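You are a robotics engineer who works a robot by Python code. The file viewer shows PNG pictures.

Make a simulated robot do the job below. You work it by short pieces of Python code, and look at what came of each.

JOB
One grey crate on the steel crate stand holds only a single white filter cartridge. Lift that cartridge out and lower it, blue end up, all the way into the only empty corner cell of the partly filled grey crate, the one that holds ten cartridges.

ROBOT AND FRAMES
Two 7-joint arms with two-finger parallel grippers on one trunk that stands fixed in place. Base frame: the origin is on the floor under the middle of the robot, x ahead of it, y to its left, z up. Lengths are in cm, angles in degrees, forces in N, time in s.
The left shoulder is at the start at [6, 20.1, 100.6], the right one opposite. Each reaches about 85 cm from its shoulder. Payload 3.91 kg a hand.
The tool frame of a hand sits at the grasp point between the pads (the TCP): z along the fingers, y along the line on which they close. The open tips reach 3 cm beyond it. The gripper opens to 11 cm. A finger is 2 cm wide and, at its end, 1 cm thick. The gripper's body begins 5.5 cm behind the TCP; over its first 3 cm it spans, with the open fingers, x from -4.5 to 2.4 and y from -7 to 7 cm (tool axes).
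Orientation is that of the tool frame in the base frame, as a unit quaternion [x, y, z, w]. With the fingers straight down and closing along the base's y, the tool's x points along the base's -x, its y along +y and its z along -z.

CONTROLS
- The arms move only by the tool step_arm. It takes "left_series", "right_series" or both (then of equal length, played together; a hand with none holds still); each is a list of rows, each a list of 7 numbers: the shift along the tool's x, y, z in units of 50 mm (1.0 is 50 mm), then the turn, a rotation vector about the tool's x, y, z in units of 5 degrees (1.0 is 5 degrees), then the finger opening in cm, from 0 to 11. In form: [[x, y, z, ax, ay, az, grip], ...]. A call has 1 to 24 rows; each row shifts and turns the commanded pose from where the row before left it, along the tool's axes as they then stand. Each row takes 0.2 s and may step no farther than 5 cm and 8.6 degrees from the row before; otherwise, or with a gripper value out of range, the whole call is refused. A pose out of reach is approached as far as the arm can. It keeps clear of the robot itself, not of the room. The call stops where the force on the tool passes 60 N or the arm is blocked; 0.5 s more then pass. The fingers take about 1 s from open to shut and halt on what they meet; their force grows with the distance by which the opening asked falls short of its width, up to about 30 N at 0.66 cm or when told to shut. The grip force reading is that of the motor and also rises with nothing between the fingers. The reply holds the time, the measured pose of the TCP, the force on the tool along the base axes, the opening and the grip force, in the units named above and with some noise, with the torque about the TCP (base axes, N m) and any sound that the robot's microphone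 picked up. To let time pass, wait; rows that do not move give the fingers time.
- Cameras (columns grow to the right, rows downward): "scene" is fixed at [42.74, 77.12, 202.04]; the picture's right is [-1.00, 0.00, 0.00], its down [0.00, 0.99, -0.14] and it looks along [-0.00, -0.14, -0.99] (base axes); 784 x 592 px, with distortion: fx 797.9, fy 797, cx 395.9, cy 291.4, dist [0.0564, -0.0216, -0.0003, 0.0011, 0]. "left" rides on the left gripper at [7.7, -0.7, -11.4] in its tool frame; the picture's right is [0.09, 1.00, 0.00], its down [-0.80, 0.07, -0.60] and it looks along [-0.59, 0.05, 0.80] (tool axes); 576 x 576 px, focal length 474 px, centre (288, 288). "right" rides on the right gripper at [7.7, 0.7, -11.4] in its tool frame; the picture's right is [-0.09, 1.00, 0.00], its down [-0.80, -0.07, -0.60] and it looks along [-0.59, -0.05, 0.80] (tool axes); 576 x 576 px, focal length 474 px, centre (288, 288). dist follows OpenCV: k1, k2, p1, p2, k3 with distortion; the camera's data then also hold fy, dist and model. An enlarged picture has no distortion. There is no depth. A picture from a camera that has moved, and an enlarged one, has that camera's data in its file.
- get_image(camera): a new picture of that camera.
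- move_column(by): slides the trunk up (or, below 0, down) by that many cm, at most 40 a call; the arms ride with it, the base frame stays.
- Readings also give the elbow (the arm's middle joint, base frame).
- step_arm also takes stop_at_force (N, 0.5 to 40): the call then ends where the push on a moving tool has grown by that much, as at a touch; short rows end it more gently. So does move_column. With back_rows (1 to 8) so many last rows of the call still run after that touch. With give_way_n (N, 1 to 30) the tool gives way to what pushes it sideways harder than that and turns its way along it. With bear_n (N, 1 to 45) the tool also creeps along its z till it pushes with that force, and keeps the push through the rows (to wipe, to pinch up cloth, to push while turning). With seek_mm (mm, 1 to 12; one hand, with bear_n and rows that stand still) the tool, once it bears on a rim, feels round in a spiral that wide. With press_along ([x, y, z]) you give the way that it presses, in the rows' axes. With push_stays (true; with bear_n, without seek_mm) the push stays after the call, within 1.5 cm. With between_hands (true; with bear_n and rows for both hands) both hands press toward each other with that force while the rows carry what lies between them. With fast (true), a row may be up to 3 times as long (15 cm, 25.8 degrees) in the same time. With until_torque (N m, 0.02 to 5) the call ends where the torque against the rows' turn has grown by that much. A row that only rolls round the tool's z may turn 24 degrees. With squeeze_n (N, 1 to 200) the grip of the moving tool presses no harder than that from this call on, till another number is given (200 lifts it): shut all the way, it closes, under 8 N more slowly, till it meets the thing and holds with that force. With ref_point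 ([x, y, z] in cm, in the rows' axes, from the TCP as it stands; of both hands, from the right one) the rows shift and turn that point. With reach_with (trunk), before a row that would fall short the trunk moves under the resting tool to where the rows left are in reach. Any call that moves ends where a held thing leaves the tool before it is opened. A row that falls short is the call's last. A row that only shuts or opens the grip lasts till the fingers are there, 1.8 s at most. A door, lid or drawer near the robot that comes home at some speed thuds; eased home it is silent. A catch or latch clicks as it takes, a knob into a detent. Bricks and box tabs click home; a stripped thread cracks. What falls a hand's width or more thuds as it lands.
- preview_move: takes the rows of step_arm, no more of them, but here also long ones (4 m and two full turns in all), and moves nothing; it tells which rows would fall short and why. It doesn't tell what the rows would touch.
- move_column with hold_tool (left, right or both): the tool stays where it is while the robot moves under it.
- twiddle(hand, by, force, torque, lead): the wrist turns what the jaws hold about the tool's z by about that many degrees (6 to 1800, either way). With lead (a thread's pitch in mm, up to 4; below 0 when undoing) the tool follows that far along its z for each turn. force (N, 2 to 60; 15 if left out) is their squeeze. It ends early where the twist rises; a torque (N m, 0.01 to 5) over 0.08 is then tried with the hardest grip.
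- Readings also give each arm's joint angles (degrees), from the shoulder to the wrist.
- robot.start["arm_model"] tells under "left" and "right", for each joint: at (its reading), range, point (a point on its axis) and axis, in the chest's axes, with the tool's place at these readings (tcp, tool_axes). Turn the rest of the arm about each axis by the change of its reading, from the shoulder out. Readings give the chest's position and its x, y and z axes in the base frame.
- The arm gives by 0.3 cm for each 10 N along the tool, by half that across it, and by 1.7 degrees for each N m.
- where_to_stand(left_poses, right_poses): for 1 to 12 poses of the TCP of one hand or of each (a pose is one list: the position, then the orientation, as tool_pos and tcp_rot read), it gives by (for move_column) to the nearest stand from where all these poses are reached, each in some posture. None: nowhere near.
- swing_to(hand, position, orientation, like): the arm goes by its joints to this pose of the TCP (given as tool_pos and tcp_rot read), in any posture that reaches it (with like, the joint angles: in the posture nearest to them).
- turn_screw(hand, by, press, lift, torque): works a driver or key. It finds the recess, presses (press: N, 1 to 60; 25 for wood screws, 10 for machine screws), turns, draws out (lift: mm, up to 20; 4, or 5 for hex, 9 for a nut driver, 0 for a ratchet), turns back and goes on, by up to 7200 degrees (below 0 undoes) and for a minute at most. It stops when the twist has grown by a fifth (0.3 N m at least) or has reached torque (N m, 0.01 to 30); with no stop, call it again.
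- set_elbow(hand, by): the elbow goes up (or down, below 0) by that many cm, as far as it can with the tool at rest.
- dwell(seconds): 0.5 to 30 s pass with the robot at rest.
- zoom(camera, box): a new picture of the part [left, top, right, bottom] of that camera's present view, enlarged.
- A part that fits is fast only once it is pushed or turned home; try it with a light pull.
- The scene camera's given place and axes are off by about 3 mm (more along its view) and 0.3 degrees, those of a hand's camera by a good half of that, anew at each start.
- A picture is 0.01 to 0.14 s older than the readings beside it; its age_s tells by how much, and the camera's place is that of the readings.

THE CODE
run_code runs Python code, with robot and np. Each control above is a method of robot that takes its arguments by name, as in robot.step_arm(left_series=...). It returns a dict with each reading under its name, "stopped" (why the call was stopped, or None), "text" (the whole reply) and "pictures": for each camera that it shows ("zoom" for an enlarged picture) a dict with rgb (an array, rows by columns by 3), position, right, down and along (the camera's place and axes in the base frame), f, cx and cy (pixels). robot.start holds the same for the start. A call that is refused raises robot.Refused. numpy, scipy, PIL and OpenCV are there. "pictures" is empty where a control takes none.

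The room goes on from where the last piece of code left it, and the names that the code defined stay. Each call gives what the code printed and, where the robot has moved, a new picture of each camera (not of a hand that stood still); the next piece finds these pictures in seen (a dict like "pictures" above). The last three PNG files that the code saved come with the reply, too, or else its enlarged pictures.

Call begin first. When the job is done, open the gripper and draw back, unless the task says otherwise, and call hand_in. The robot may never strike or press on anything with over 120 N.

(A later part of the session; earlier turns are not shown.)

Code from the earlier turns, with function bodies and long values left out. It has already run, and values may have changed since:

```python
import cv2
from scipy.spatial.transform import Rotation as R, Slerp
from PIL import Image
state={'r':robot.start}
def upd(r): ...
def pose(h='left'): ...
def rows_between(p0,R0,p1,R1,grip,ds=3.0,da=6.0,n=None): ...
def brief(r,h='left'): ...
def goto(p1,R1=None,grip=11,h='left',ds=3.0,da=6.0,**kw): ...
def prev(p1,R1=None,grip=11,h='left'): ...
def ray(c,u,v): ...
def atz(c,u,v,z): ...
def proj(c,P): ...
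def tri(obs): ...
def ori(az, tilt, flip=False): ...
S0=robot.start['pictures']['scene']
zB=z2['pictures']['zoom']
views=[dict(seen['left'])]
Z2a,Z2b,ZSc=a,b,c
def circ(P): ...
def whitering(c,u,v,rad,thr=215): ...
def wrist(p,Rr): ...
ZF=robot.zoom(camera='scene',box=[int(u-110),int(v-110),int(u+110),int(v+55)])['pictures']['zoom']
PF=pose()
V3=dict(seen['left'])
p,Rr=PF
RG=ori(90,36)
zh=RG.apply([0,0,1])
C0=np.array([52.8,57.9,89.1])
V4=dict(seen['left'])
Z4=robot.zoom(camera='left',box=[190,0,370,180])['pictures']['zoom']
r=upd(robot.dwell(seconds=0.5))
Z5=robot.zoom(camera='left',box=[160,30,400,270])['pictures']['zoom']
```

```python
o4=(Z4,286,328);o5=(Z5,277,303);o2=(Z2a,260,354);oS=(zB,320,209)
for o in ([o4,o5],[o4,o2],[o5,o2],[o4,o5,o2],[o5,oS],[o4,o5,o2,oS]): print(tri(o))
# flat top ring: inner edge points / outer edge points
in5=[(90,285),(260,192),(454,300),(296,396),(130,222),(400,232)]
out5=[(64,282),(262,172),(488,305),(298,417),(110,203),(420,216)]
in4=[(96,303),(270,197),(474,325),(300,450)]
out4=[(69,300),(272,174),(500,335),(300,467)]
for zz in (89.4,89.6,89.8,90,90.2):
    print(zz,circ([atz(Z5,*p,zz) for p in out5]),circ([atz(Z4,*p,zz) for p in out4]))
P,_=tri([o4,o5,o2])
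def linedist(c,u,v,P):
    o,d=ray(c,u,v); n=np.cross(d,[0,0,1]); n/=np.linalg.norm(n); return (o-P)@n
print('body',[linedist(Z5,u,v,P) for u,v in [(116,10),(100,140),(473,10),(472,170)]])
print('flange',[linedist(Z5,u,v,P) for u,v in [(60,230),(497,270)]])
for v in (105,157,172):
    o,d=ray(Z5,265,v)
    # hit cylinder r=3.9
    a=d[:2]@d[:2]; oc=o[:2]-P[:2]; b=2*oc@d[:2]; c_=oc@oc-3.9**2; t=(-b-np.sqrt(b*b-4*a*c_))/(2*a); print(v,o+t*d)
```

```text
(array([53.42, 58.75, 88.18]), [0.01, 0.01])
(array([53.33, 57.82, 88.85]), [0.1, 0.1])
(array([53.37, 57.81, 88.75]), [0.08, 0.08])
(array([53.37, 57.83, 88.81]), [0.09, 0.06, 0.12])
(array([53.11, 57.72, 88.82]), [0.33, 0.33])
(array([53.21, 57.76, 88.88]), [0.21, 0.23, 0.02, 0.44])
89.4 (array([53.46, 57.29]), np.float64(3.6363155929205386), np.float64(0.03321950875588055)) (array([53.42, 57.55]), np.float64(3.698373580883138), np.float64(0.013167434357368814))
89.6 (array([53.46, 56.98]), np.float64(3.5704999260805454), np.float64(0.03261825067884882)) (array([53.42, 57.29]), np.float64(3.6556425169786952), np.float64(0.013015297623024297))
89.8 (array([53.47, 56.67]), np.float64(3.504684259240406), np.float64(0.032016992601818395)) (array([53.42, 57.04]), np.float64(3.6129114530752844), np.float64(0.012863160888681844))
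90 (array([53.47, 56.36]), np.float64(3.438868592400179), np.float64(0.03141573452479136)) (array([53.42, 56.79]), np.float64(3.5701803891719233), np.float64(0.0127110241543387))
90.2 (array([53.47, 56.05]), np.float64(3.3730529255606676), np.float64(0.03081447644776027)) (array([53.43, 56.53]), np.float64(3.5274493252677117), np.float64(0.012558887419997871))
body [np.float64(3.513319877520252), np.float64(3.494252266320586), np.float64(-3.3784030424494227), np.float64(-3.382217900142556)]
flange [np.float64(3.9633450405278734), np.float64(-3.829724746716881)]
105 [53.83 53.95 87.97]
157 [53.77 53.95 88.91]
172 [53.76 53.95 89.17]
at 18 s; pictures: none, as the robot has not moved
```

```python
V5=dict(seen['left'])
p,Rr=pose()
for n,P in [('tip -y cam side',[1,-5.5,3]),('tip +y cam side',[1,5.5,3]),('tip -y far',[-1,-5.5,3]),('tip +y far',[-1,5.5,3])]:
    print(n,proj(V5,p+Rr.apply(P)))
ZS=robot.zoom(camera='scene',box=[250,180,400,310])['pictures']['zoom']
for n,P in [('tip -y cam side',[1,-5.5,3]),('tip +y cam side',[1,5.5,3]),('tip -y far',[-1,-5.5,3]),('tip +y far',[-1,5.5,3])]:
    print(n,proj(ZS,p+Rr.apply(P)))
ZL=robot.zoom(camera='left',box=[50,150,170,270])['pictures']['zoom']
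ZR=robot.zoom(camera='left',box=[400,170,520,290])['pictures']['zoom']
print(proj(ZL,[p+Rr.apply([1,-5.5,3]),p+Rr.apply([-1,-5.5,3])]),proj(ZR,[p+Rr.apply([1,5.5,3]),p+Rr.apply([-1,5.5,3])]))
```

```text
tip -y cam side [[119.66 181.76]]
tip +y cam side [[451.14 208.18]]
tip -y far [[126.77 235.22]]
tip +y far [[435.16 258.11]]
tip -y cam side [[201.   275.99]]
tip +y cam side [[558.95 275.03]]
tip -y far [[194.68 320.51]]
tip +y far [[557.14 319.54]]
[[334.3  152.42]
 [368.43 409.03]] [[245.55 183.24]
 [168.85 422.94]]
at 18 s; pictures: 036_zoom.png, 037_zoom.png, 038_zoom.png
```

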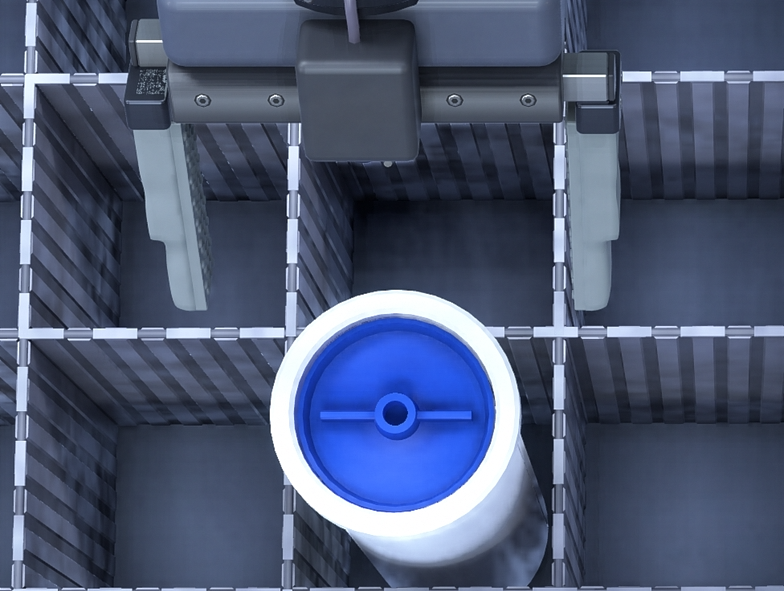

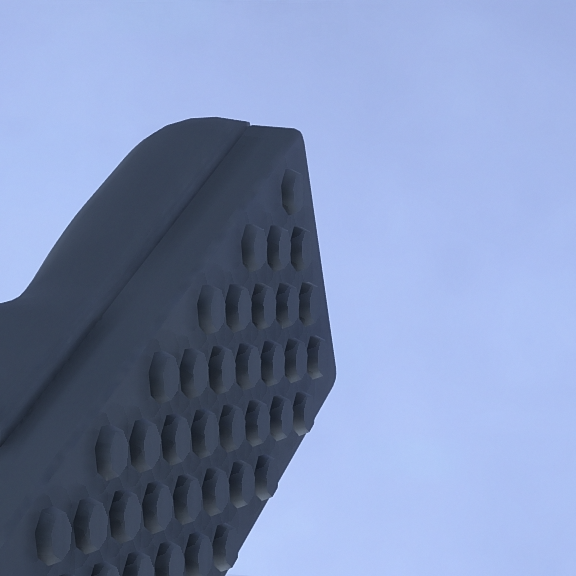

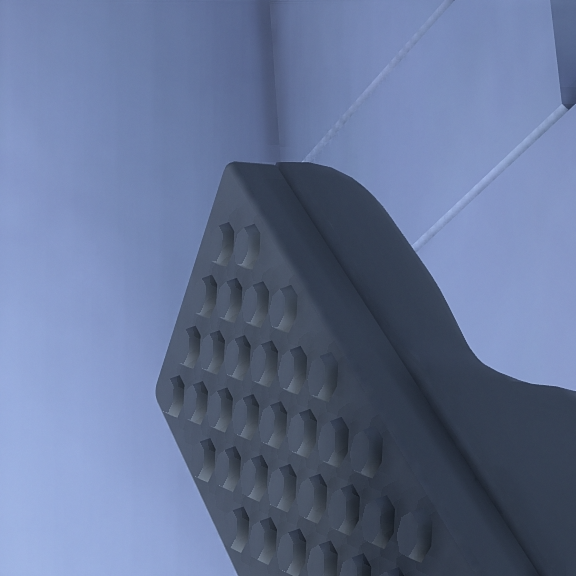

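```python
C0=np.array([53.2,57.95,88.6])
TG=C0-1.6*zh; print(TG)
r=goto(TG-2.5*zh,RG,grip=10.5,ds=1.5,stop_at_force=8)
r=upd(robot.dwell(seconds=0.5))
r=goto(TG,RG,grip=10.5,ds=0.8,stop_at_force=8)
r=upd(robot.dwell(seconds=0.5)); brief(r)
ZS=robot.zoom(camera='scene',box=[255,205,395,320])['pictures']['zoom']
```

```text
[53.2  57.01 89.89]
t 20.1 stopped None pos [53.14, 55.51, 91.99] rot [0.673, -0.673, -0.218, -0.217] F [-1.0, -0.5, -0.6] T [0.0, -0.01, 0.0] open 10.5 gf 0.1 q [20.1, 53.0, -11.9, 72.0, -61.6, 45.9, 106.3] elbow [31.31, 35.93, 130.07]
t 22.0 stopped None pos [53.2, 57.1, 89.74] rot [-0.671, 0.673, 0.221, 0.22] F [-0.9, 0.9, -0.2] T [-0.02, -0.01, 0.01] open 10.5 gf 0.0 q [21.9, 56.2, -12.7, 69.1, -61.9, 44.1, 106.0] elbow [31.82, 36.37, 128.26]
t 22.5 stopped None pos [53.21, 57.07, 89.76] rot [-0.671, 0.673, 0.22, 0.22] F [0.3, 0.8, 0.3] T [0.0, 0.0, -0.03] open 10.5 gf 0.1 q [21.9, 56.1, -12.7, 69.1, -62.0, 44.1, 106.1] elbow [31.82, 36.37, 128.26]
at 23 s; pictures: scene, left, 043_zoom.png
```

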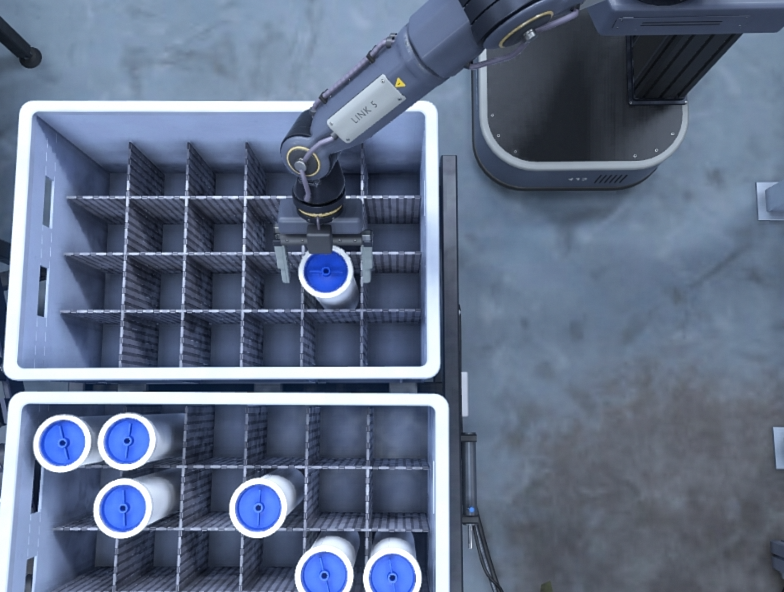

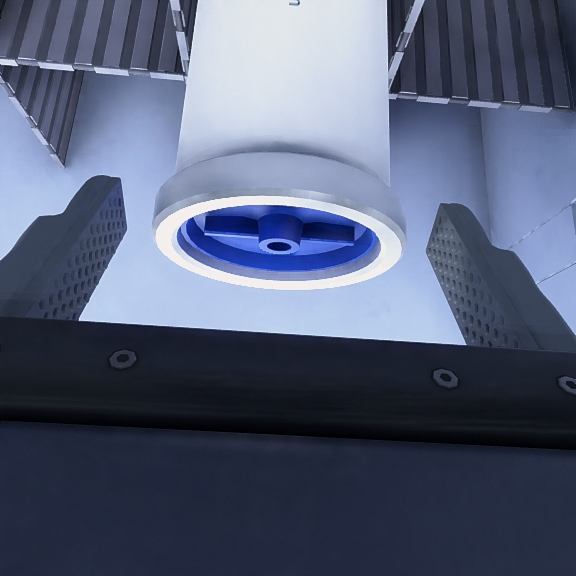

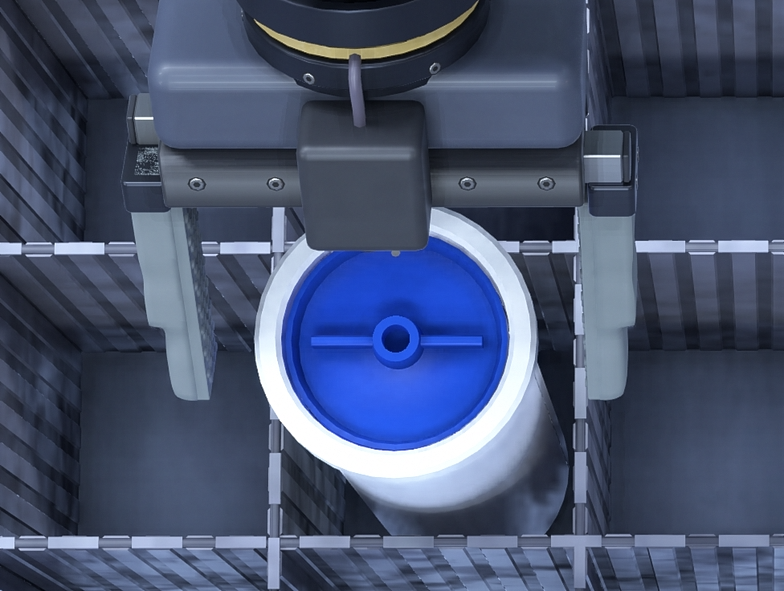

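```python
V6=dict(seen['left'])
r=upd(robot.dwell(seconds=1.0)); F0=np.array(r['left_contact_force']); print('F0',F0)
r=upd(robot.step_arm(left_series=[[0,0,0,0,0,0,g] for g in (9.5,8.7,8.3,8.1,7.9,7.7,7.5,7.3,7.0,6.5,6.0,6.0,6.0)])); brief(r)
r=upd(robot.dwell(seconds=0.6)); brief(r)
PG=pose()
V7=robot.get_image(camera='left')['pictures']['left']
r=goto(PG[0]+[0,0,2],RG,grip=6.0,ds=0.4)
r=upd(robot.dwell(seconds=1.0)); brief(r)
```

```text
F0 [ 0.3 -0.3 -0.1]
t 27.2 stopped None pos [53.23, 57.07, 89.74] rot [-0.671, 0.672, 0.223, 0.22] F [-0.1, -0.6, 1.1] T [0.08, 0.0, -0.04] open 7.87 gf 29.2 q [21.7, 56.4, -12.9, 69.0, -62.1, 44.2, 106.3] elbow [32.05, 36.3, 127.8]
t 27.8 stopped None pos [53.23, 57.07, 89.74] rot [-0.671, 0.672, 0.223, 0.22] F [0.8, -0.4, 1.7] T [0.02, -0.03, -0.01] open 7.87 gf 29.6 q [21.7, 56.4, -12.9, 69.0, -62.1, 44.2, 106.3] elbow [32.05, 36.3, 127.8]
t 29.4 stopped None pos [53.17, 57.23, 91.72] rot [-0.672, 0.672, 0.22, 0.22] F [-0.2, -0.4, -2.7] T [-0.05, -0.01, 0.0] open 7.87 gf 29.9 q [21.5, 53.7, -12.3, 69.8, -60.9, 45.2, 104.2] elbow [31.4, 36.48, 129.34]
t 30.4 stopped None pos [53.16, 57.24, 91.71] rot [-0.672, 0.672, 0.22, 0.22] F [0.4, -0.6, -4.0] T [-0.05, -0.01, 0.01] open 7.87 gf 29.9 q [21.5, 53.7, -12.3, 69.8, -60.9, 45.2, 104.2] elbow [31.4, 36.48, 129.34]
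at 30 s; pictures: scene, left
```

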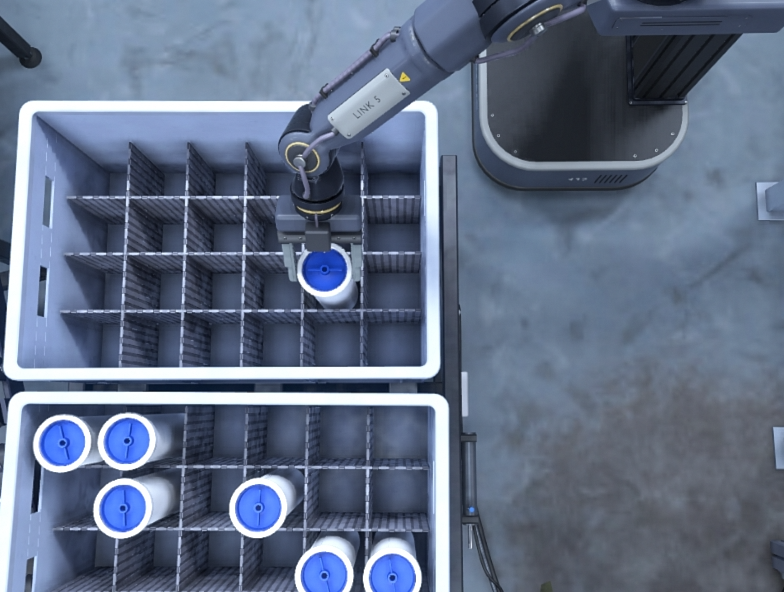

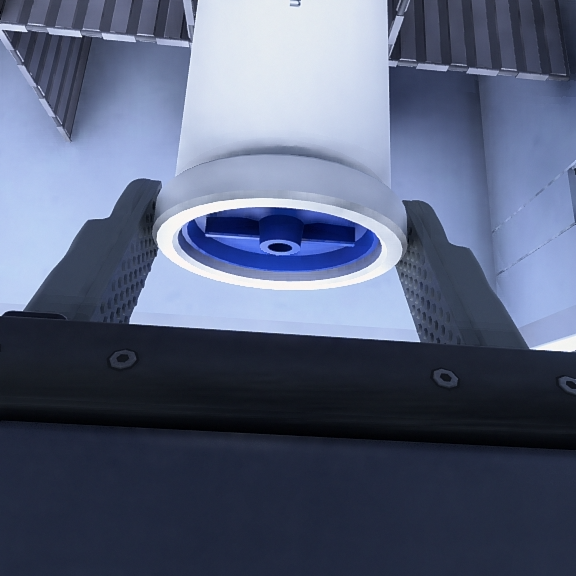

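```python
V8=dict(seen['left'])
prev([53.2,57.1,125],RG,grip=6.0)
r=goto([53.2,57.1,112],RG,grip=6.0,ds=1.0,stop_at_force=8)
if not r['stopped']:
    r=goto([53.2,57.1,125],RG,grip=6.0,ds=1.0)
r=upd(robot.dwell(seconds=1.0)); brief(r)
```

```text
every row is in reach
t 38.9 stopped None pos [53.05, 57.08, 112.16] rot [0.674, -0.673, -0.213, -0.218] F [0.5, 0.4, -3.0] T [-0.03, 0.04, 0.01] open 7.87 gf 29.0 q [18.0, 35.2, -6.1, 64.4, -52.8, 64.8, 84.7] elbow [24.67, 35.18, 138.16]
t 41.9 stopped None pos [53.34, 57.18, 124.88] rot [-0.672, 0.673, 0.219, 0.22] F [-0.5, 0.1, -4.7] T [-0.01, 0.02, 0.0] open 7.87 gf 29.5 q [13.8, 33.0, -5.7, 45.9, -49.9, 81.7, 70.6] elbow [23.93, 34.06, 139.17]
t 42.9 stopped None pos [53.3, 57.14, 124.83] rot [-0.671, 0.673, 0.22, 0.22] F [-0.4, -0.1, -3.7] T [-0.02, -0.01, -0.01] open 7.87 gf 29.4 q [13.7, 32.9, -5.7, 46.3, -49.9, 81.5, 70.8] elbow [23.95, 33.98, 139.34]
at 43 s; pictures: scene, left
```

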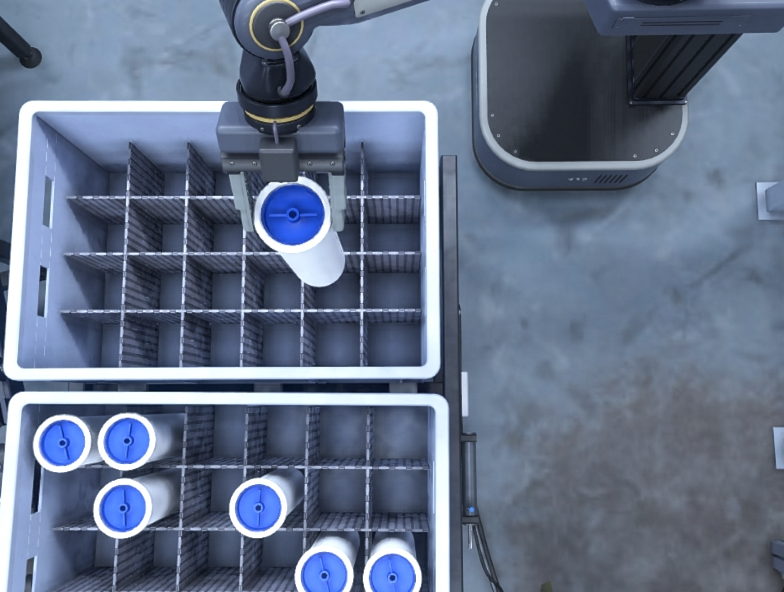

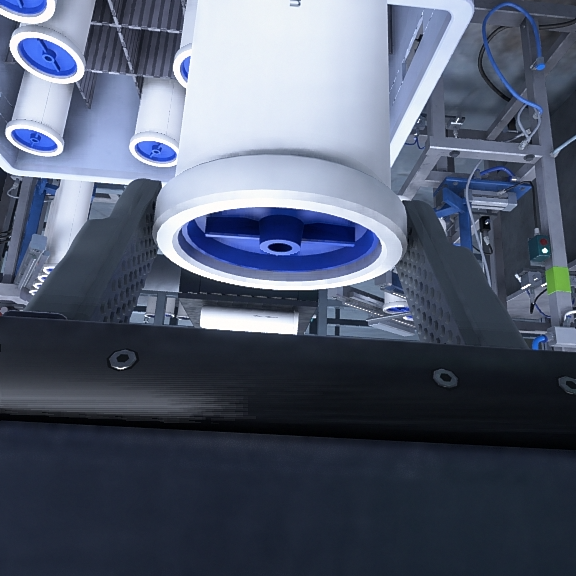

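```python
Ct=PG[1].inv().apply(np.array([53.2,57.97,88.6])-PG[0]); At=PG[1].inv().apply([0,0,-1]); print(Ct,At)
LEN=28.9; Bt=Ct+LEN*At
TH=36.4
def frombottom(b,az,dt=0):
    Rr=ori(az,TH+dt); return np.array(b,float)-Rr.apply(Bt),Rr
def cart():
    p,Rr=pose(); return p+Rr.apply(Ct),p+Rr.apply(Bt)
print(cart())
ZS=robot.zoom(camera='scene',box=[220,150,400,310])['pictures']['zoom']
off=np.array([0.42,0.25,0])
im=ZS['rgb'].copy()
c,b=cart()
t=np.linspace(0,2*np.pi,60)
for cen,rad in ((c+[0,0,0.6],3.8),(b+[0,0,1.5],3.45),(b,2.3)):
    pts=proj(ZS,cen-off+np.c_[rad*np.cos(t),rad*np.sin(t),0*t])
    for q in pts: cv2.circle(im,tuple(int(round(x)) for x in q),1,(255,0,0),-1)
Image.fromarray(im).save('ov.png')
WP=[frombottom([42.9,81.7,94.3],62,4.5),frombottom([43.0,81.8,87],72,2.5),frombottom([43.3,81.9,81.5],90,0),frombottom([43.55,82.1,70],90,0),frombottom([43.55,82.1,59.5],90,0)]
rows=[];p0,R0=pose()
for (p1,R1),n in zip(WP,(6,4,4,4,4)):
    print(p1, np.linalg.norm(wrist(p1,R1)-[6.1,20.1,114]))
    rows+=rows_between(p0,R0,p1,R1,6.0,n=n);p0,R0=p1,R1
print(robot.preview_move(left_series=rows)['text'])
print(state['r']['trunk travel left (down, up)'],state['r']['chest position'])
print('x11 by hand cam',atz(Z2b,271,316,79.1),'by scene',atz(ZSc,352,354,79.1)+off)
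```

```text
[-0.05  0.02  1.45] [ 0.59 -0.    0.8 ]
(array([ 53.28,  58.03, 123.69]), array([53.38, 57.91, 94.79]))
[ 41.31  78.93 124.18] 60.84113240364272
[ 42.24  79.79 116.98] 60.359980246186275
[ 43.2   81.06 111.54] 62.88114009164102
[ 43.45  81.26 100.04] 61.656248088044016
[43.45 81.26 89.54] 62.11573197191556
every row is in reach
[-58.5, 0.5] [0.31, 0.08, 114.06]
x11 by hand cam [47.37 86.01 79.1 ] by scene [47.41 86.38 79.1 ]
at 43 s; pictures: scene, ov.png
```

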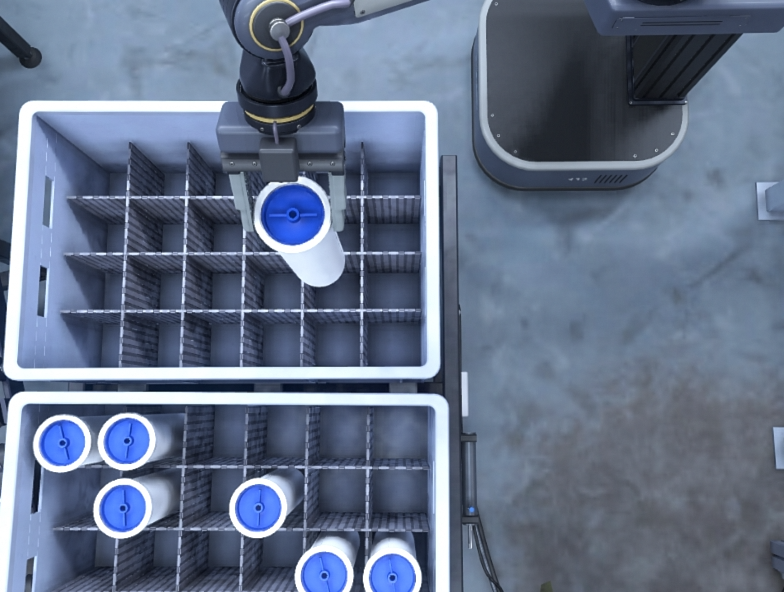

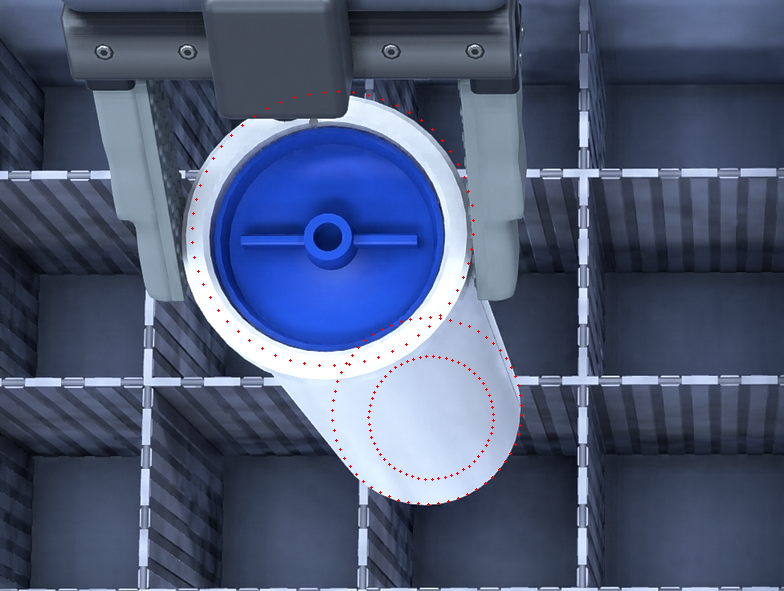

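```python
p1,R1=WP[0]
r=goto(p1+[0,0,0.5],R1,grip=6.0,ds=1.1,da=1.5,stop_at_force=6)
r=upd(robot.dwell(seconds=1.0)); brief(r); print(cart())
def overlay(box,name='ov.png'):
    ZS=robot.zoom(camera='scene',box=box)['pictures']['zoom']
    im=ZS['rgb'].copy(); c,b=cart(); t=np.linspace(0,2*np.pi,50)
    for cen,rad,col in ((c+[0,0,0.6],3.8,(255,0,0)),(b+[0,0,1.5],3.45,(0,200,0))):
        for q in proj(ZS,cen-off+np.c_[rad*np.cos(t),rad*np.sin(t),0*t]): cv2.circle(im,tuple(int(round(x)) for x in q),1,col,-1)
    Image.fromarray(im).save(name); return ZS
ZS=overlay([310,360,490,500])
```

```text
t 53.2 stopped None pos [41.27, 79.02, 124.77] rot [-0.484, 0.802, 0.18, 0.298] F [-0.2, 0.7, -3.6] T [-0.07, 0.05, -0.01] open 7.87 gf 29.6 q [54.3, 28.3, 8.4, 41.4, -26.1, 55.0, 13.2] elbow [15.52, 42.66, 137.52]
t 54.2 stopped None pos [41.31, 79.0, 124.79] rot [-0.484, 0.802, 0.18, 0.298] F [0.1, -0.9, -3.9] T [-0.06, 0.06, 0.01] open 7.87 gf 30.3 q [54.2, 28.3, 8.3, 41.4, -26.2, 55.0, 13.3] elbow [15.52, 42.66, 137.52]
(array([ 41.75,  79.88, 123.72]), array([42.85, 81.73, 94.9 ]))
at 54 s; pictures: scene, left, ov.png
```

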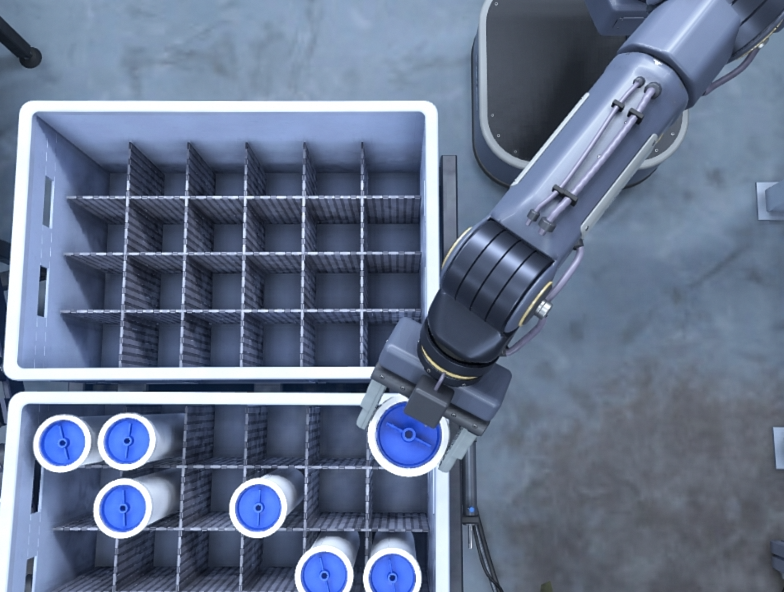

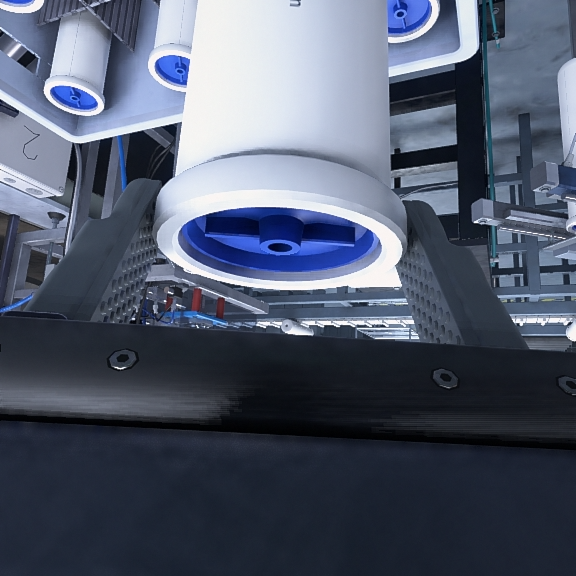

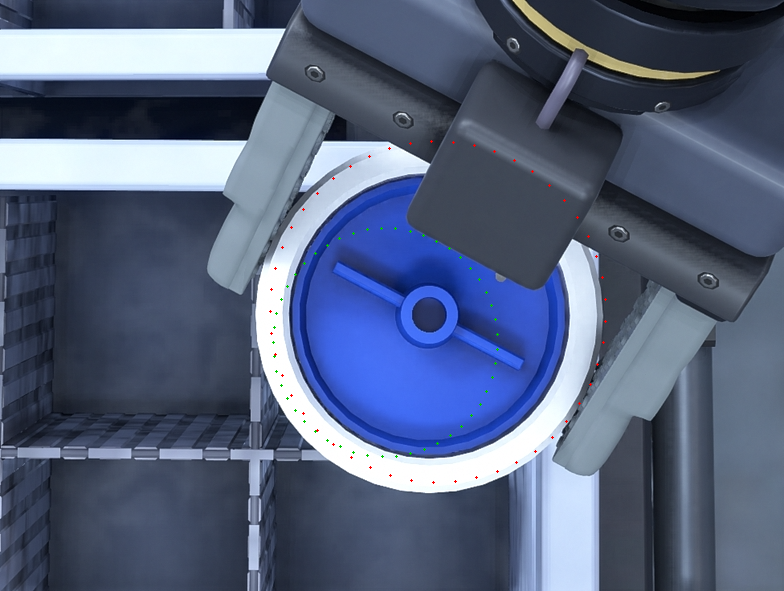

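```python
for (b,az,dt) in [([43.0,81.8,87],72,2.5),([43.0,81.8,81.8],90,0)]:
    p1,R1=frombottom(b,az,dt)
    r=goto(p1,R1,grip=6.0,ds=0.6,da=1.0,stop_at_force=4)
    if r['stopped']: break
    r=upd(robot.dwell(seconds=0.6)); print(cart())
brief(r)
ZS=overlay([310,360,490,500])
```

```text
t 58.0 stopped None pos [42.24, 79.74, 116.88] rot [-0.554, 0.764, 0.196, 0.268] F [0.9, 0.0, -3.0] T [-0.04, 0.02, 0.01] open 7.87 gf 29.8 q [50.0, 33.9, 0.8, 45.3, -31.4, 49.9, 29.1] elbow [18.3, 43.3, 135.96]
(array([ 42.5 ,  80.65, 115.79]), array([42.9 , 81.71, 86.91]))
t 63.0 stopped None pos [42.86, 80.79, 111.82] rot [0.671, -0.671, -0.223, -0.224] F [-0.2, -0.2, -3.3] T [-0.01, -0.02, -0.03] open 7.87 gf 29.6 q [45.5, 45.1, -7.1, 33.7, -34.2, 58.7, 48.0] elbow [22.74, 44.33, 130.68]
(array([ 42.85,  81.71, 110.69]), array([43.02, 81.87, 81.79]))
t 63.6 stopped None pos [42.87, 80.8, 111.82] rot [0.671, -0.671, -0.223, -0.224] F [0.7, 0.7, -3.4] T [-0.06, -0.01, 0.02] open 7.87 gf 29.2 q [45.5, 45.1, -7.1, 33.7, -34.2, 58.7, 48.0] elbow [22.74, 44.33, 130.68]
at 64 s; pictures: scene, left, ov.png
```

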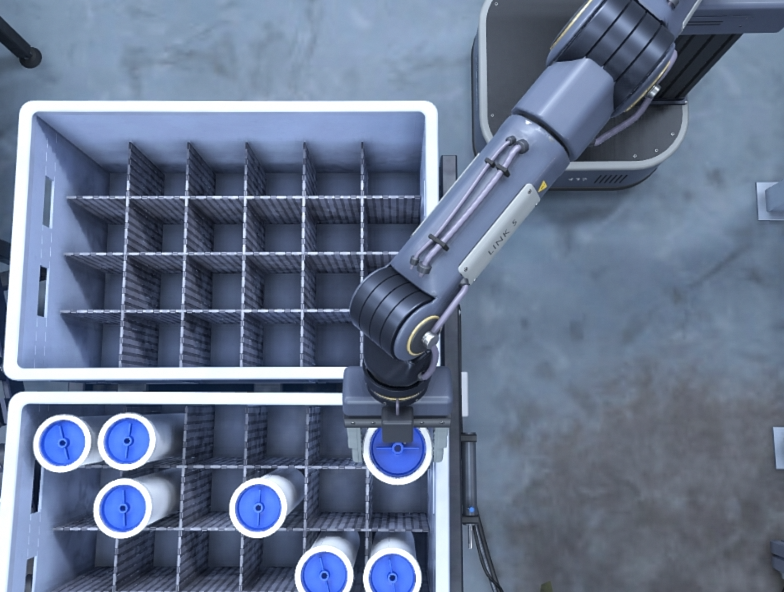

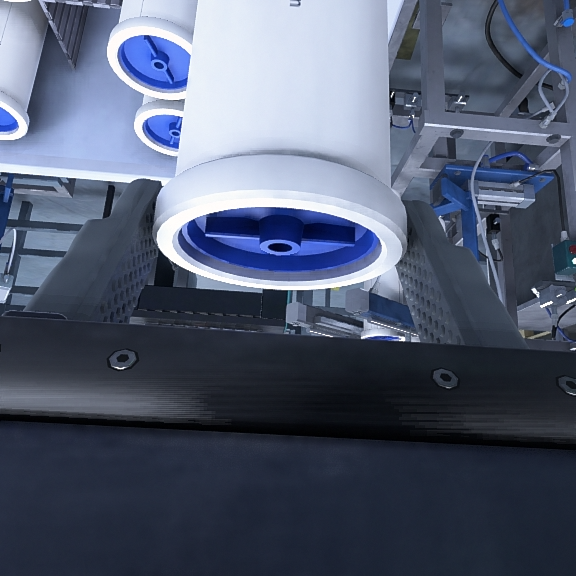

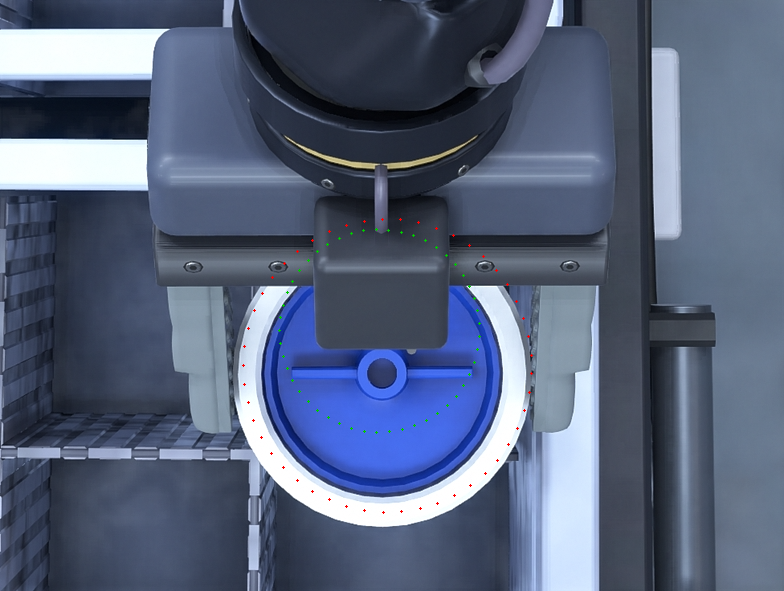

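```python
for (b,az,dt) in [([43.0,81.7,76],90,0),([43.3,81.8,66],90,0)]:
    p1,R1=frombottom(b,az,dt)
    r=goto(p1,R1,grip=6.0,ds=0.45,da=1.0,stop_at_force=3.5)
    if r['stopped']: break
    r=upd(robot.dwell(seconds=0.8)); brief(r); print(cart())
ZS=overlay([330,370,470,490])
```

```text
t 66.7 stopped None pos [42.77, 80.9, 106.09] rot [0.672, -0.672, -0.22, -0.221] F [0.7, 0.3, -3.7] T [-0.02, -0.02, -0.01] open 7.87 gf 30.0 q [46.4, 47.8, -8.6, 38.7, -34.5, 51.9, 51.7] elbow [23.42, 44.89, 129.22]
t 67.5 stopped None pos [42.76, 80.89, 106.13] rot [0.672, -0.672, -0.22, -0.221] F [0.0, 0.6, -3.7] T [-0.03, 0.03, -0.01] open 7.87 gf 29.1 q [46.4, 47.8, -8.5, 38.7, -34.5, 51.9, 51.7] elbow [23.42, 44.89, 129.22]
(array([ 42.74,  81.79, 104.99]), array([42.91, 81.7 , 76.09]))
t 72.5 stopped None pos [43.32, 80.91, 95.88] rot [0.672, -0.672, -0.22, -0.221] F [0.5, 0.0, -3.5] T [-0.02, -0.02, 0.03] open 7.87 gf 29.4 q [48.0, 56.3, -9.3, 40.1, -37.7, 43.1, 58.6] elbow [24.89, 46.3, 124.35]
t 73.2 stopped None pos [43.31, 80.9, 95.91] rot [0.672, -0.672, -0.22, -0.221] F [1.4, -1.3, -3.7] T [-0.03, -0.01, -0.02] open 7.87 gf 29.7 q [48.0, 56.3, -9.3, 40.1, -37.7, 43.2, 58.6] elbow [24.89, 46.3, 124.35]
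(array([43.29, 81.8 , 94.77]), array([43.46, 81.71, 65.87]))
at 73 s; pictures: scene, left, ov.png
```

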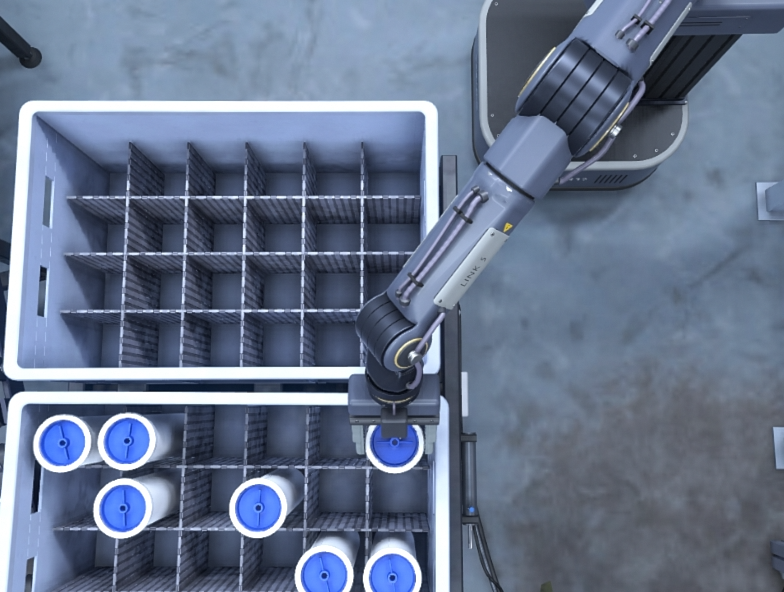

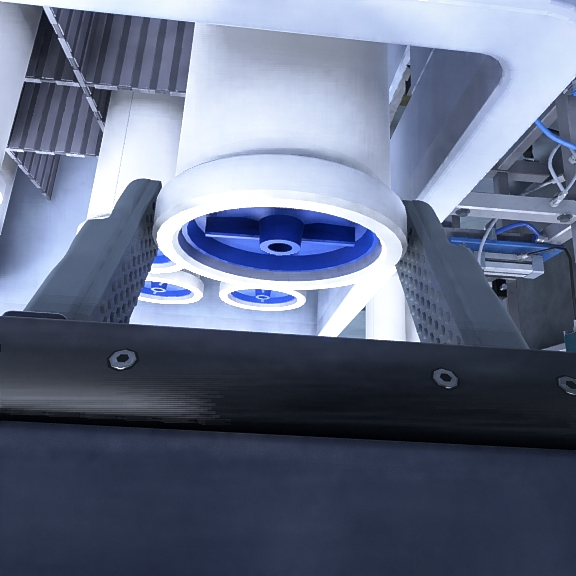

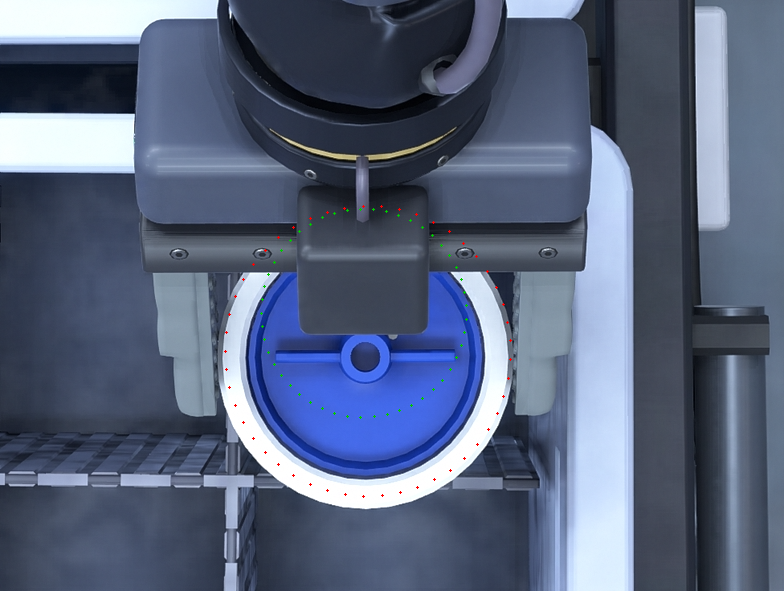

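```python
V9=dict(seen['left'])
print('rim corner',tri([(V9,499,62),(Z2b,289,175)]))
print('rim W inner',atz(ZS,567,450,91.3)+off,'finger outer',atz(ZS,571,320,96.3)+off, 'divider',atz(ZS,240,520,79.1)+off,atz(ZS,226,520,79.1)+off,atz(ZS,100,474,79.1)+off,atz(ZS,520,477,79.1)+off)
def fromtb(top,bot):
    a=np.array(bot,float)-top; a/=np.linalg.norm(a)
    R0=ori(90,TH); a0=R0.apply(At)
    ax=np.cross(a0,a); Rr=R.from_rotvec(ax)*R0
    return np.array(top)-Rr.apply(Ct),Rr
p1,R1=fromtb(np.array([43.7,81.85,93.0]),[43.35,81.85,64.1])
r=goto(p1,R1,grip=6.0,ds=0.25,da=0.3,stop_at_force=3.5)
r=upd(robot.dwell(seconds=1.2)); brief(r); print(cart())
ZS=overlay([350,385,460,480])
```

```text
rim corner (array([38.18, 77.74, 90.83]), [0.11, 0.11])
rim W inner [37.81 84.68 91.3 ] finger outer [37.91 80.99 96.3 ] divider [47.2  87.55 79.1 ] [47.63 87.55 79.1 ] [51.48 86.17 79.1 ] [38.66 86.29 79.1 ]
t 75.3 stopped None pos [43.76, 80.94, 94.05] rot [-0.669, 0.674, 0.227, 0.215] F [-0.1, 0.0, -3.5] T [-0.01, -0.02, 0.01] open 7.87 gf 29.5 q [47.7, 59.4, -10.2, 37.6, -38.1, 43.4, 59.2] elbow [25.72, 46.04, 122.68]
t 76.5 stopped None pos [43.78, 81.1, 94.01] rot [-0.67, 0.673, 0.227, 0.215] F [-0.1, 0.1, -3.4] T [-0.07, 0.02, 0.04] open 7.87 gf 29.5 q [47.7, 59.3, -10.3, 37.8, -38.1, 43.3, 59.4] elbow [25.38, 46.3, 122.81]
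(array([43.73, 82.  , 92.87]), array([43.36, 81.96, 63.97]))
at 77 s; pictures: scene, left, ov.png
```

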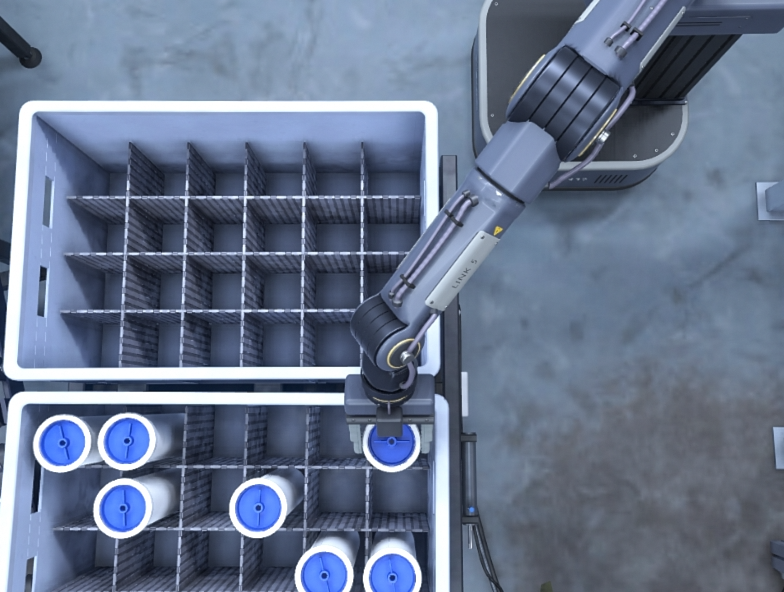

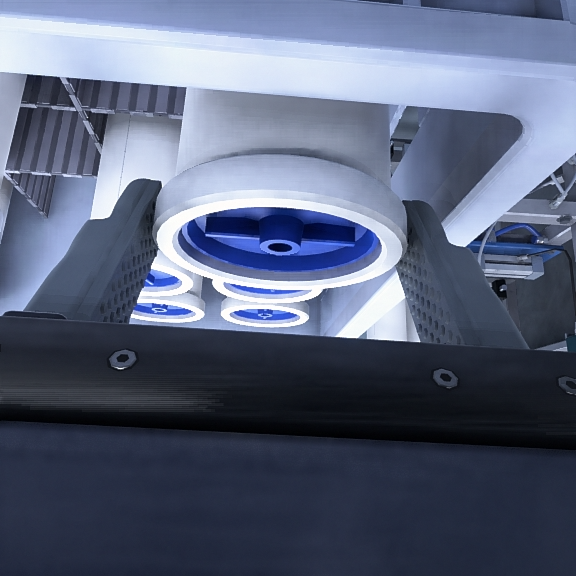

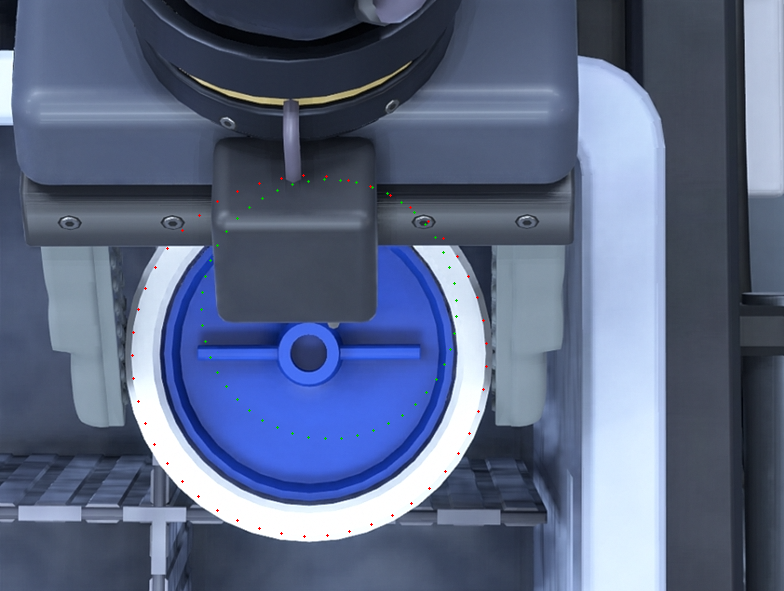

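```python
def shift(d,n,grip=6.0,**kw):
    p0,R0=pose()
    r=upd(robot.step_arm(left_series=rows_between(p0,R0,p0+np.array(d),R0,grip,n=n),**kw)); brief(r); return r
r=shift([0,0,-3.2],16,stop_at_force=3.5)
st=r['stopped']
r=upd(robot.dwell(seconds=1.0)); brief(r); print(cart())
if not st:
    r=shift([0,0,-1.6],20,stop_at_force=3.5)
    r=upd(robot.dwell(seconds=1.2)); brief(r); print(cart())
ZS=overlay([350,385,460,480])
```

```text
t 80.2 stopped None pos [43.76, 81.12, 90.98] rot [-0.67, 0.673, 0.228, 0.216] F [0.6, -0.2, -4.1] T [-0.06, -0.02, 0.03] open 7.87 gf 29.8 q [48.2, 62.9, -11.1, 36.5, -38.2, 41.2, 60.8] elbow [25.74, 46.73, 120.66]
t 81.2 stopped None pos [43.76, 81.11, 90.99] rot [-0.67, 0.673, 0.227, 0.216] F [-0.3, 0.2, -4.1] T [-0.03, -0.06, 0.02] open 7.87 gf 29.3 q [48.2, 62.9, -11.1, 36.5, -38.2, 41.2, 60.8] elbow [25.74, 46.73, 120.66]
(array([43.72, 82.01, 89.85]), array([43.38, 82.01, 60.95]))
t 85.5 stopped stopped in row 19 (left hand): the force on the tool changed by as much as was asked; the commanded pose now lies on the row's line, as far along as the tool got pos [43.72, 80.82, 89.87] rot [-0.669, 0.674, 0.227, 0.216] F [-0.5, -0.3, -1.4] T [0.02, -0.04, 0.0] open 7.87 gf 29.7 q [48.3, 64.1, -11.6, 36.2, -38.3, 40.3, 61.6] elbow [26.27, 46.34, 120.0]
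t 86.8 stopped None pos [43.72, 80.82, 89.87] rot [-0.669, 0.674, 0.227, 0.216] F [0.6, 0.2, -1.4] T [-0.03, -0.07, -0.01] open 7.87 gf 29.0 q [48.3, 64.1, -11.6, 36.2, -38.3, 40.3, 61.5] elbow [26.27, 46.34, 120.0]
(array([43.68, 81.72, 88.73]), array([43.32, 81.72, 59.83]))
at 87 s; pictures: scene, left, ov.png
```

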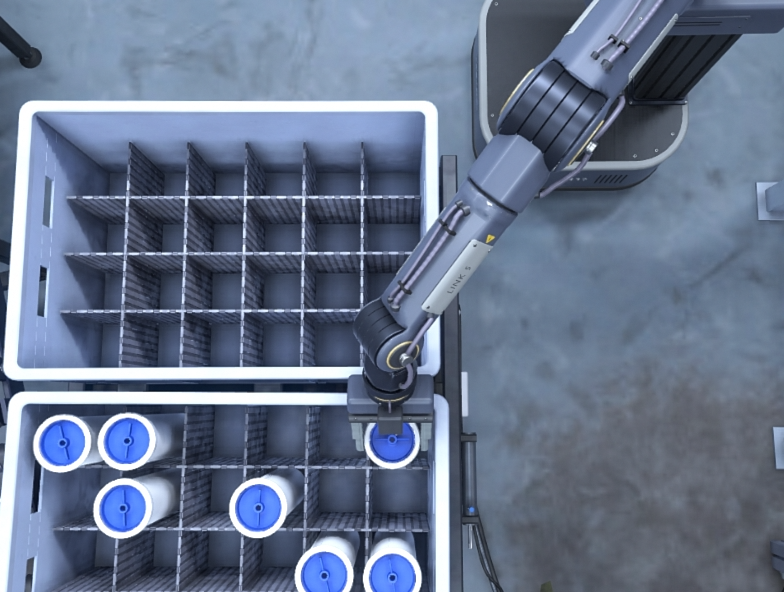

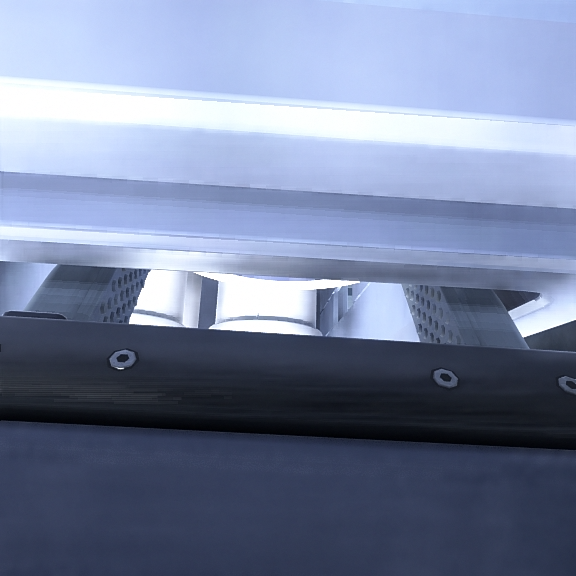

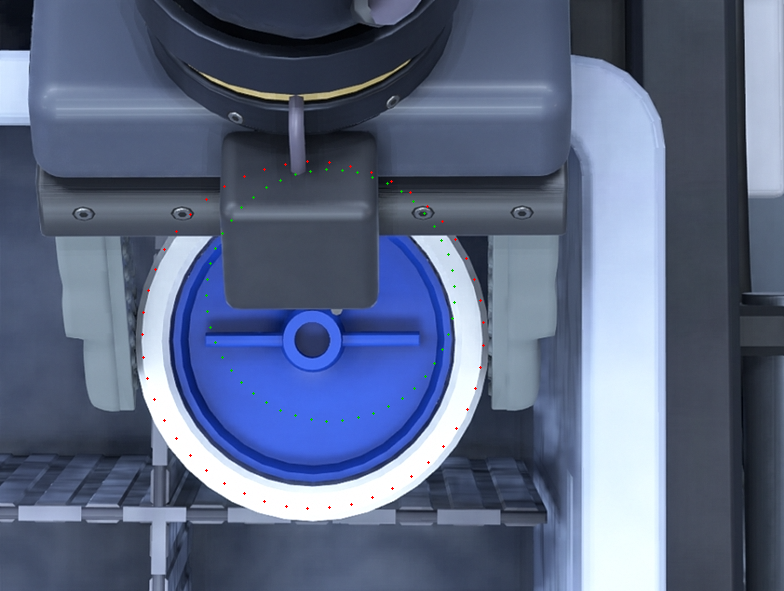

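```python
r=upd(robot.step_arm(left_series=[[0,0,0,0,0,0,8.45]]*6)); brief(r)
r=upd(robot.dwell(seconds=1.2)); brief(r); print(r['text'][-300:])
ZS=robot.zoom(camera='scene',box=[350,385,460,480])['pictures']['zoom']
```

```text
t 88.3 stopped None pos [43.72, 80.84, 89.82] rot [-0.67, 0.673, 0.227, 0.215] F [-0.3, 0.0, 0.0] T [0.01, 0.01, 0.01] open 8.46 gf 0.3 q [48.4, 64.3, -11.5, 35.8, -38.2, 40.6, 61.3] elbow [26.25, 46.55, 119.89]
t 89.5 stopped None pos [43.72, 80.85, 89.82] rot [-0.67, 0.673, 0.227, 0.215] F [0.4, 1.4, 0.0] T [-0.03, 0.0, -0.01] open 8.46 gf 0.4 q [48.4, 64.3, -11.5, 35.8, -38.2, 40.6, 61.3] elbow [26.25, 46.55, 119.89]
ght_opening: 10.99
right_gripper_force: 0.1
right_joint angles: [-42.8, 45.7, -9.5, 86.3, -10.9, 60.7, 41.8]
right_elbow: [23.54, -12.9, 141.87]
trunk travel left (down, up): [-58.4, 0.6]
chest position: [0.19, 0.19, 113.98]
chest axes: [[1.0, 0.0, -0.002], [0.0, 1.0, -0.0019], [0.002, 0.0019, 1.0]]
at 90 s; pictures: scene, left, 088_zoom.png
```

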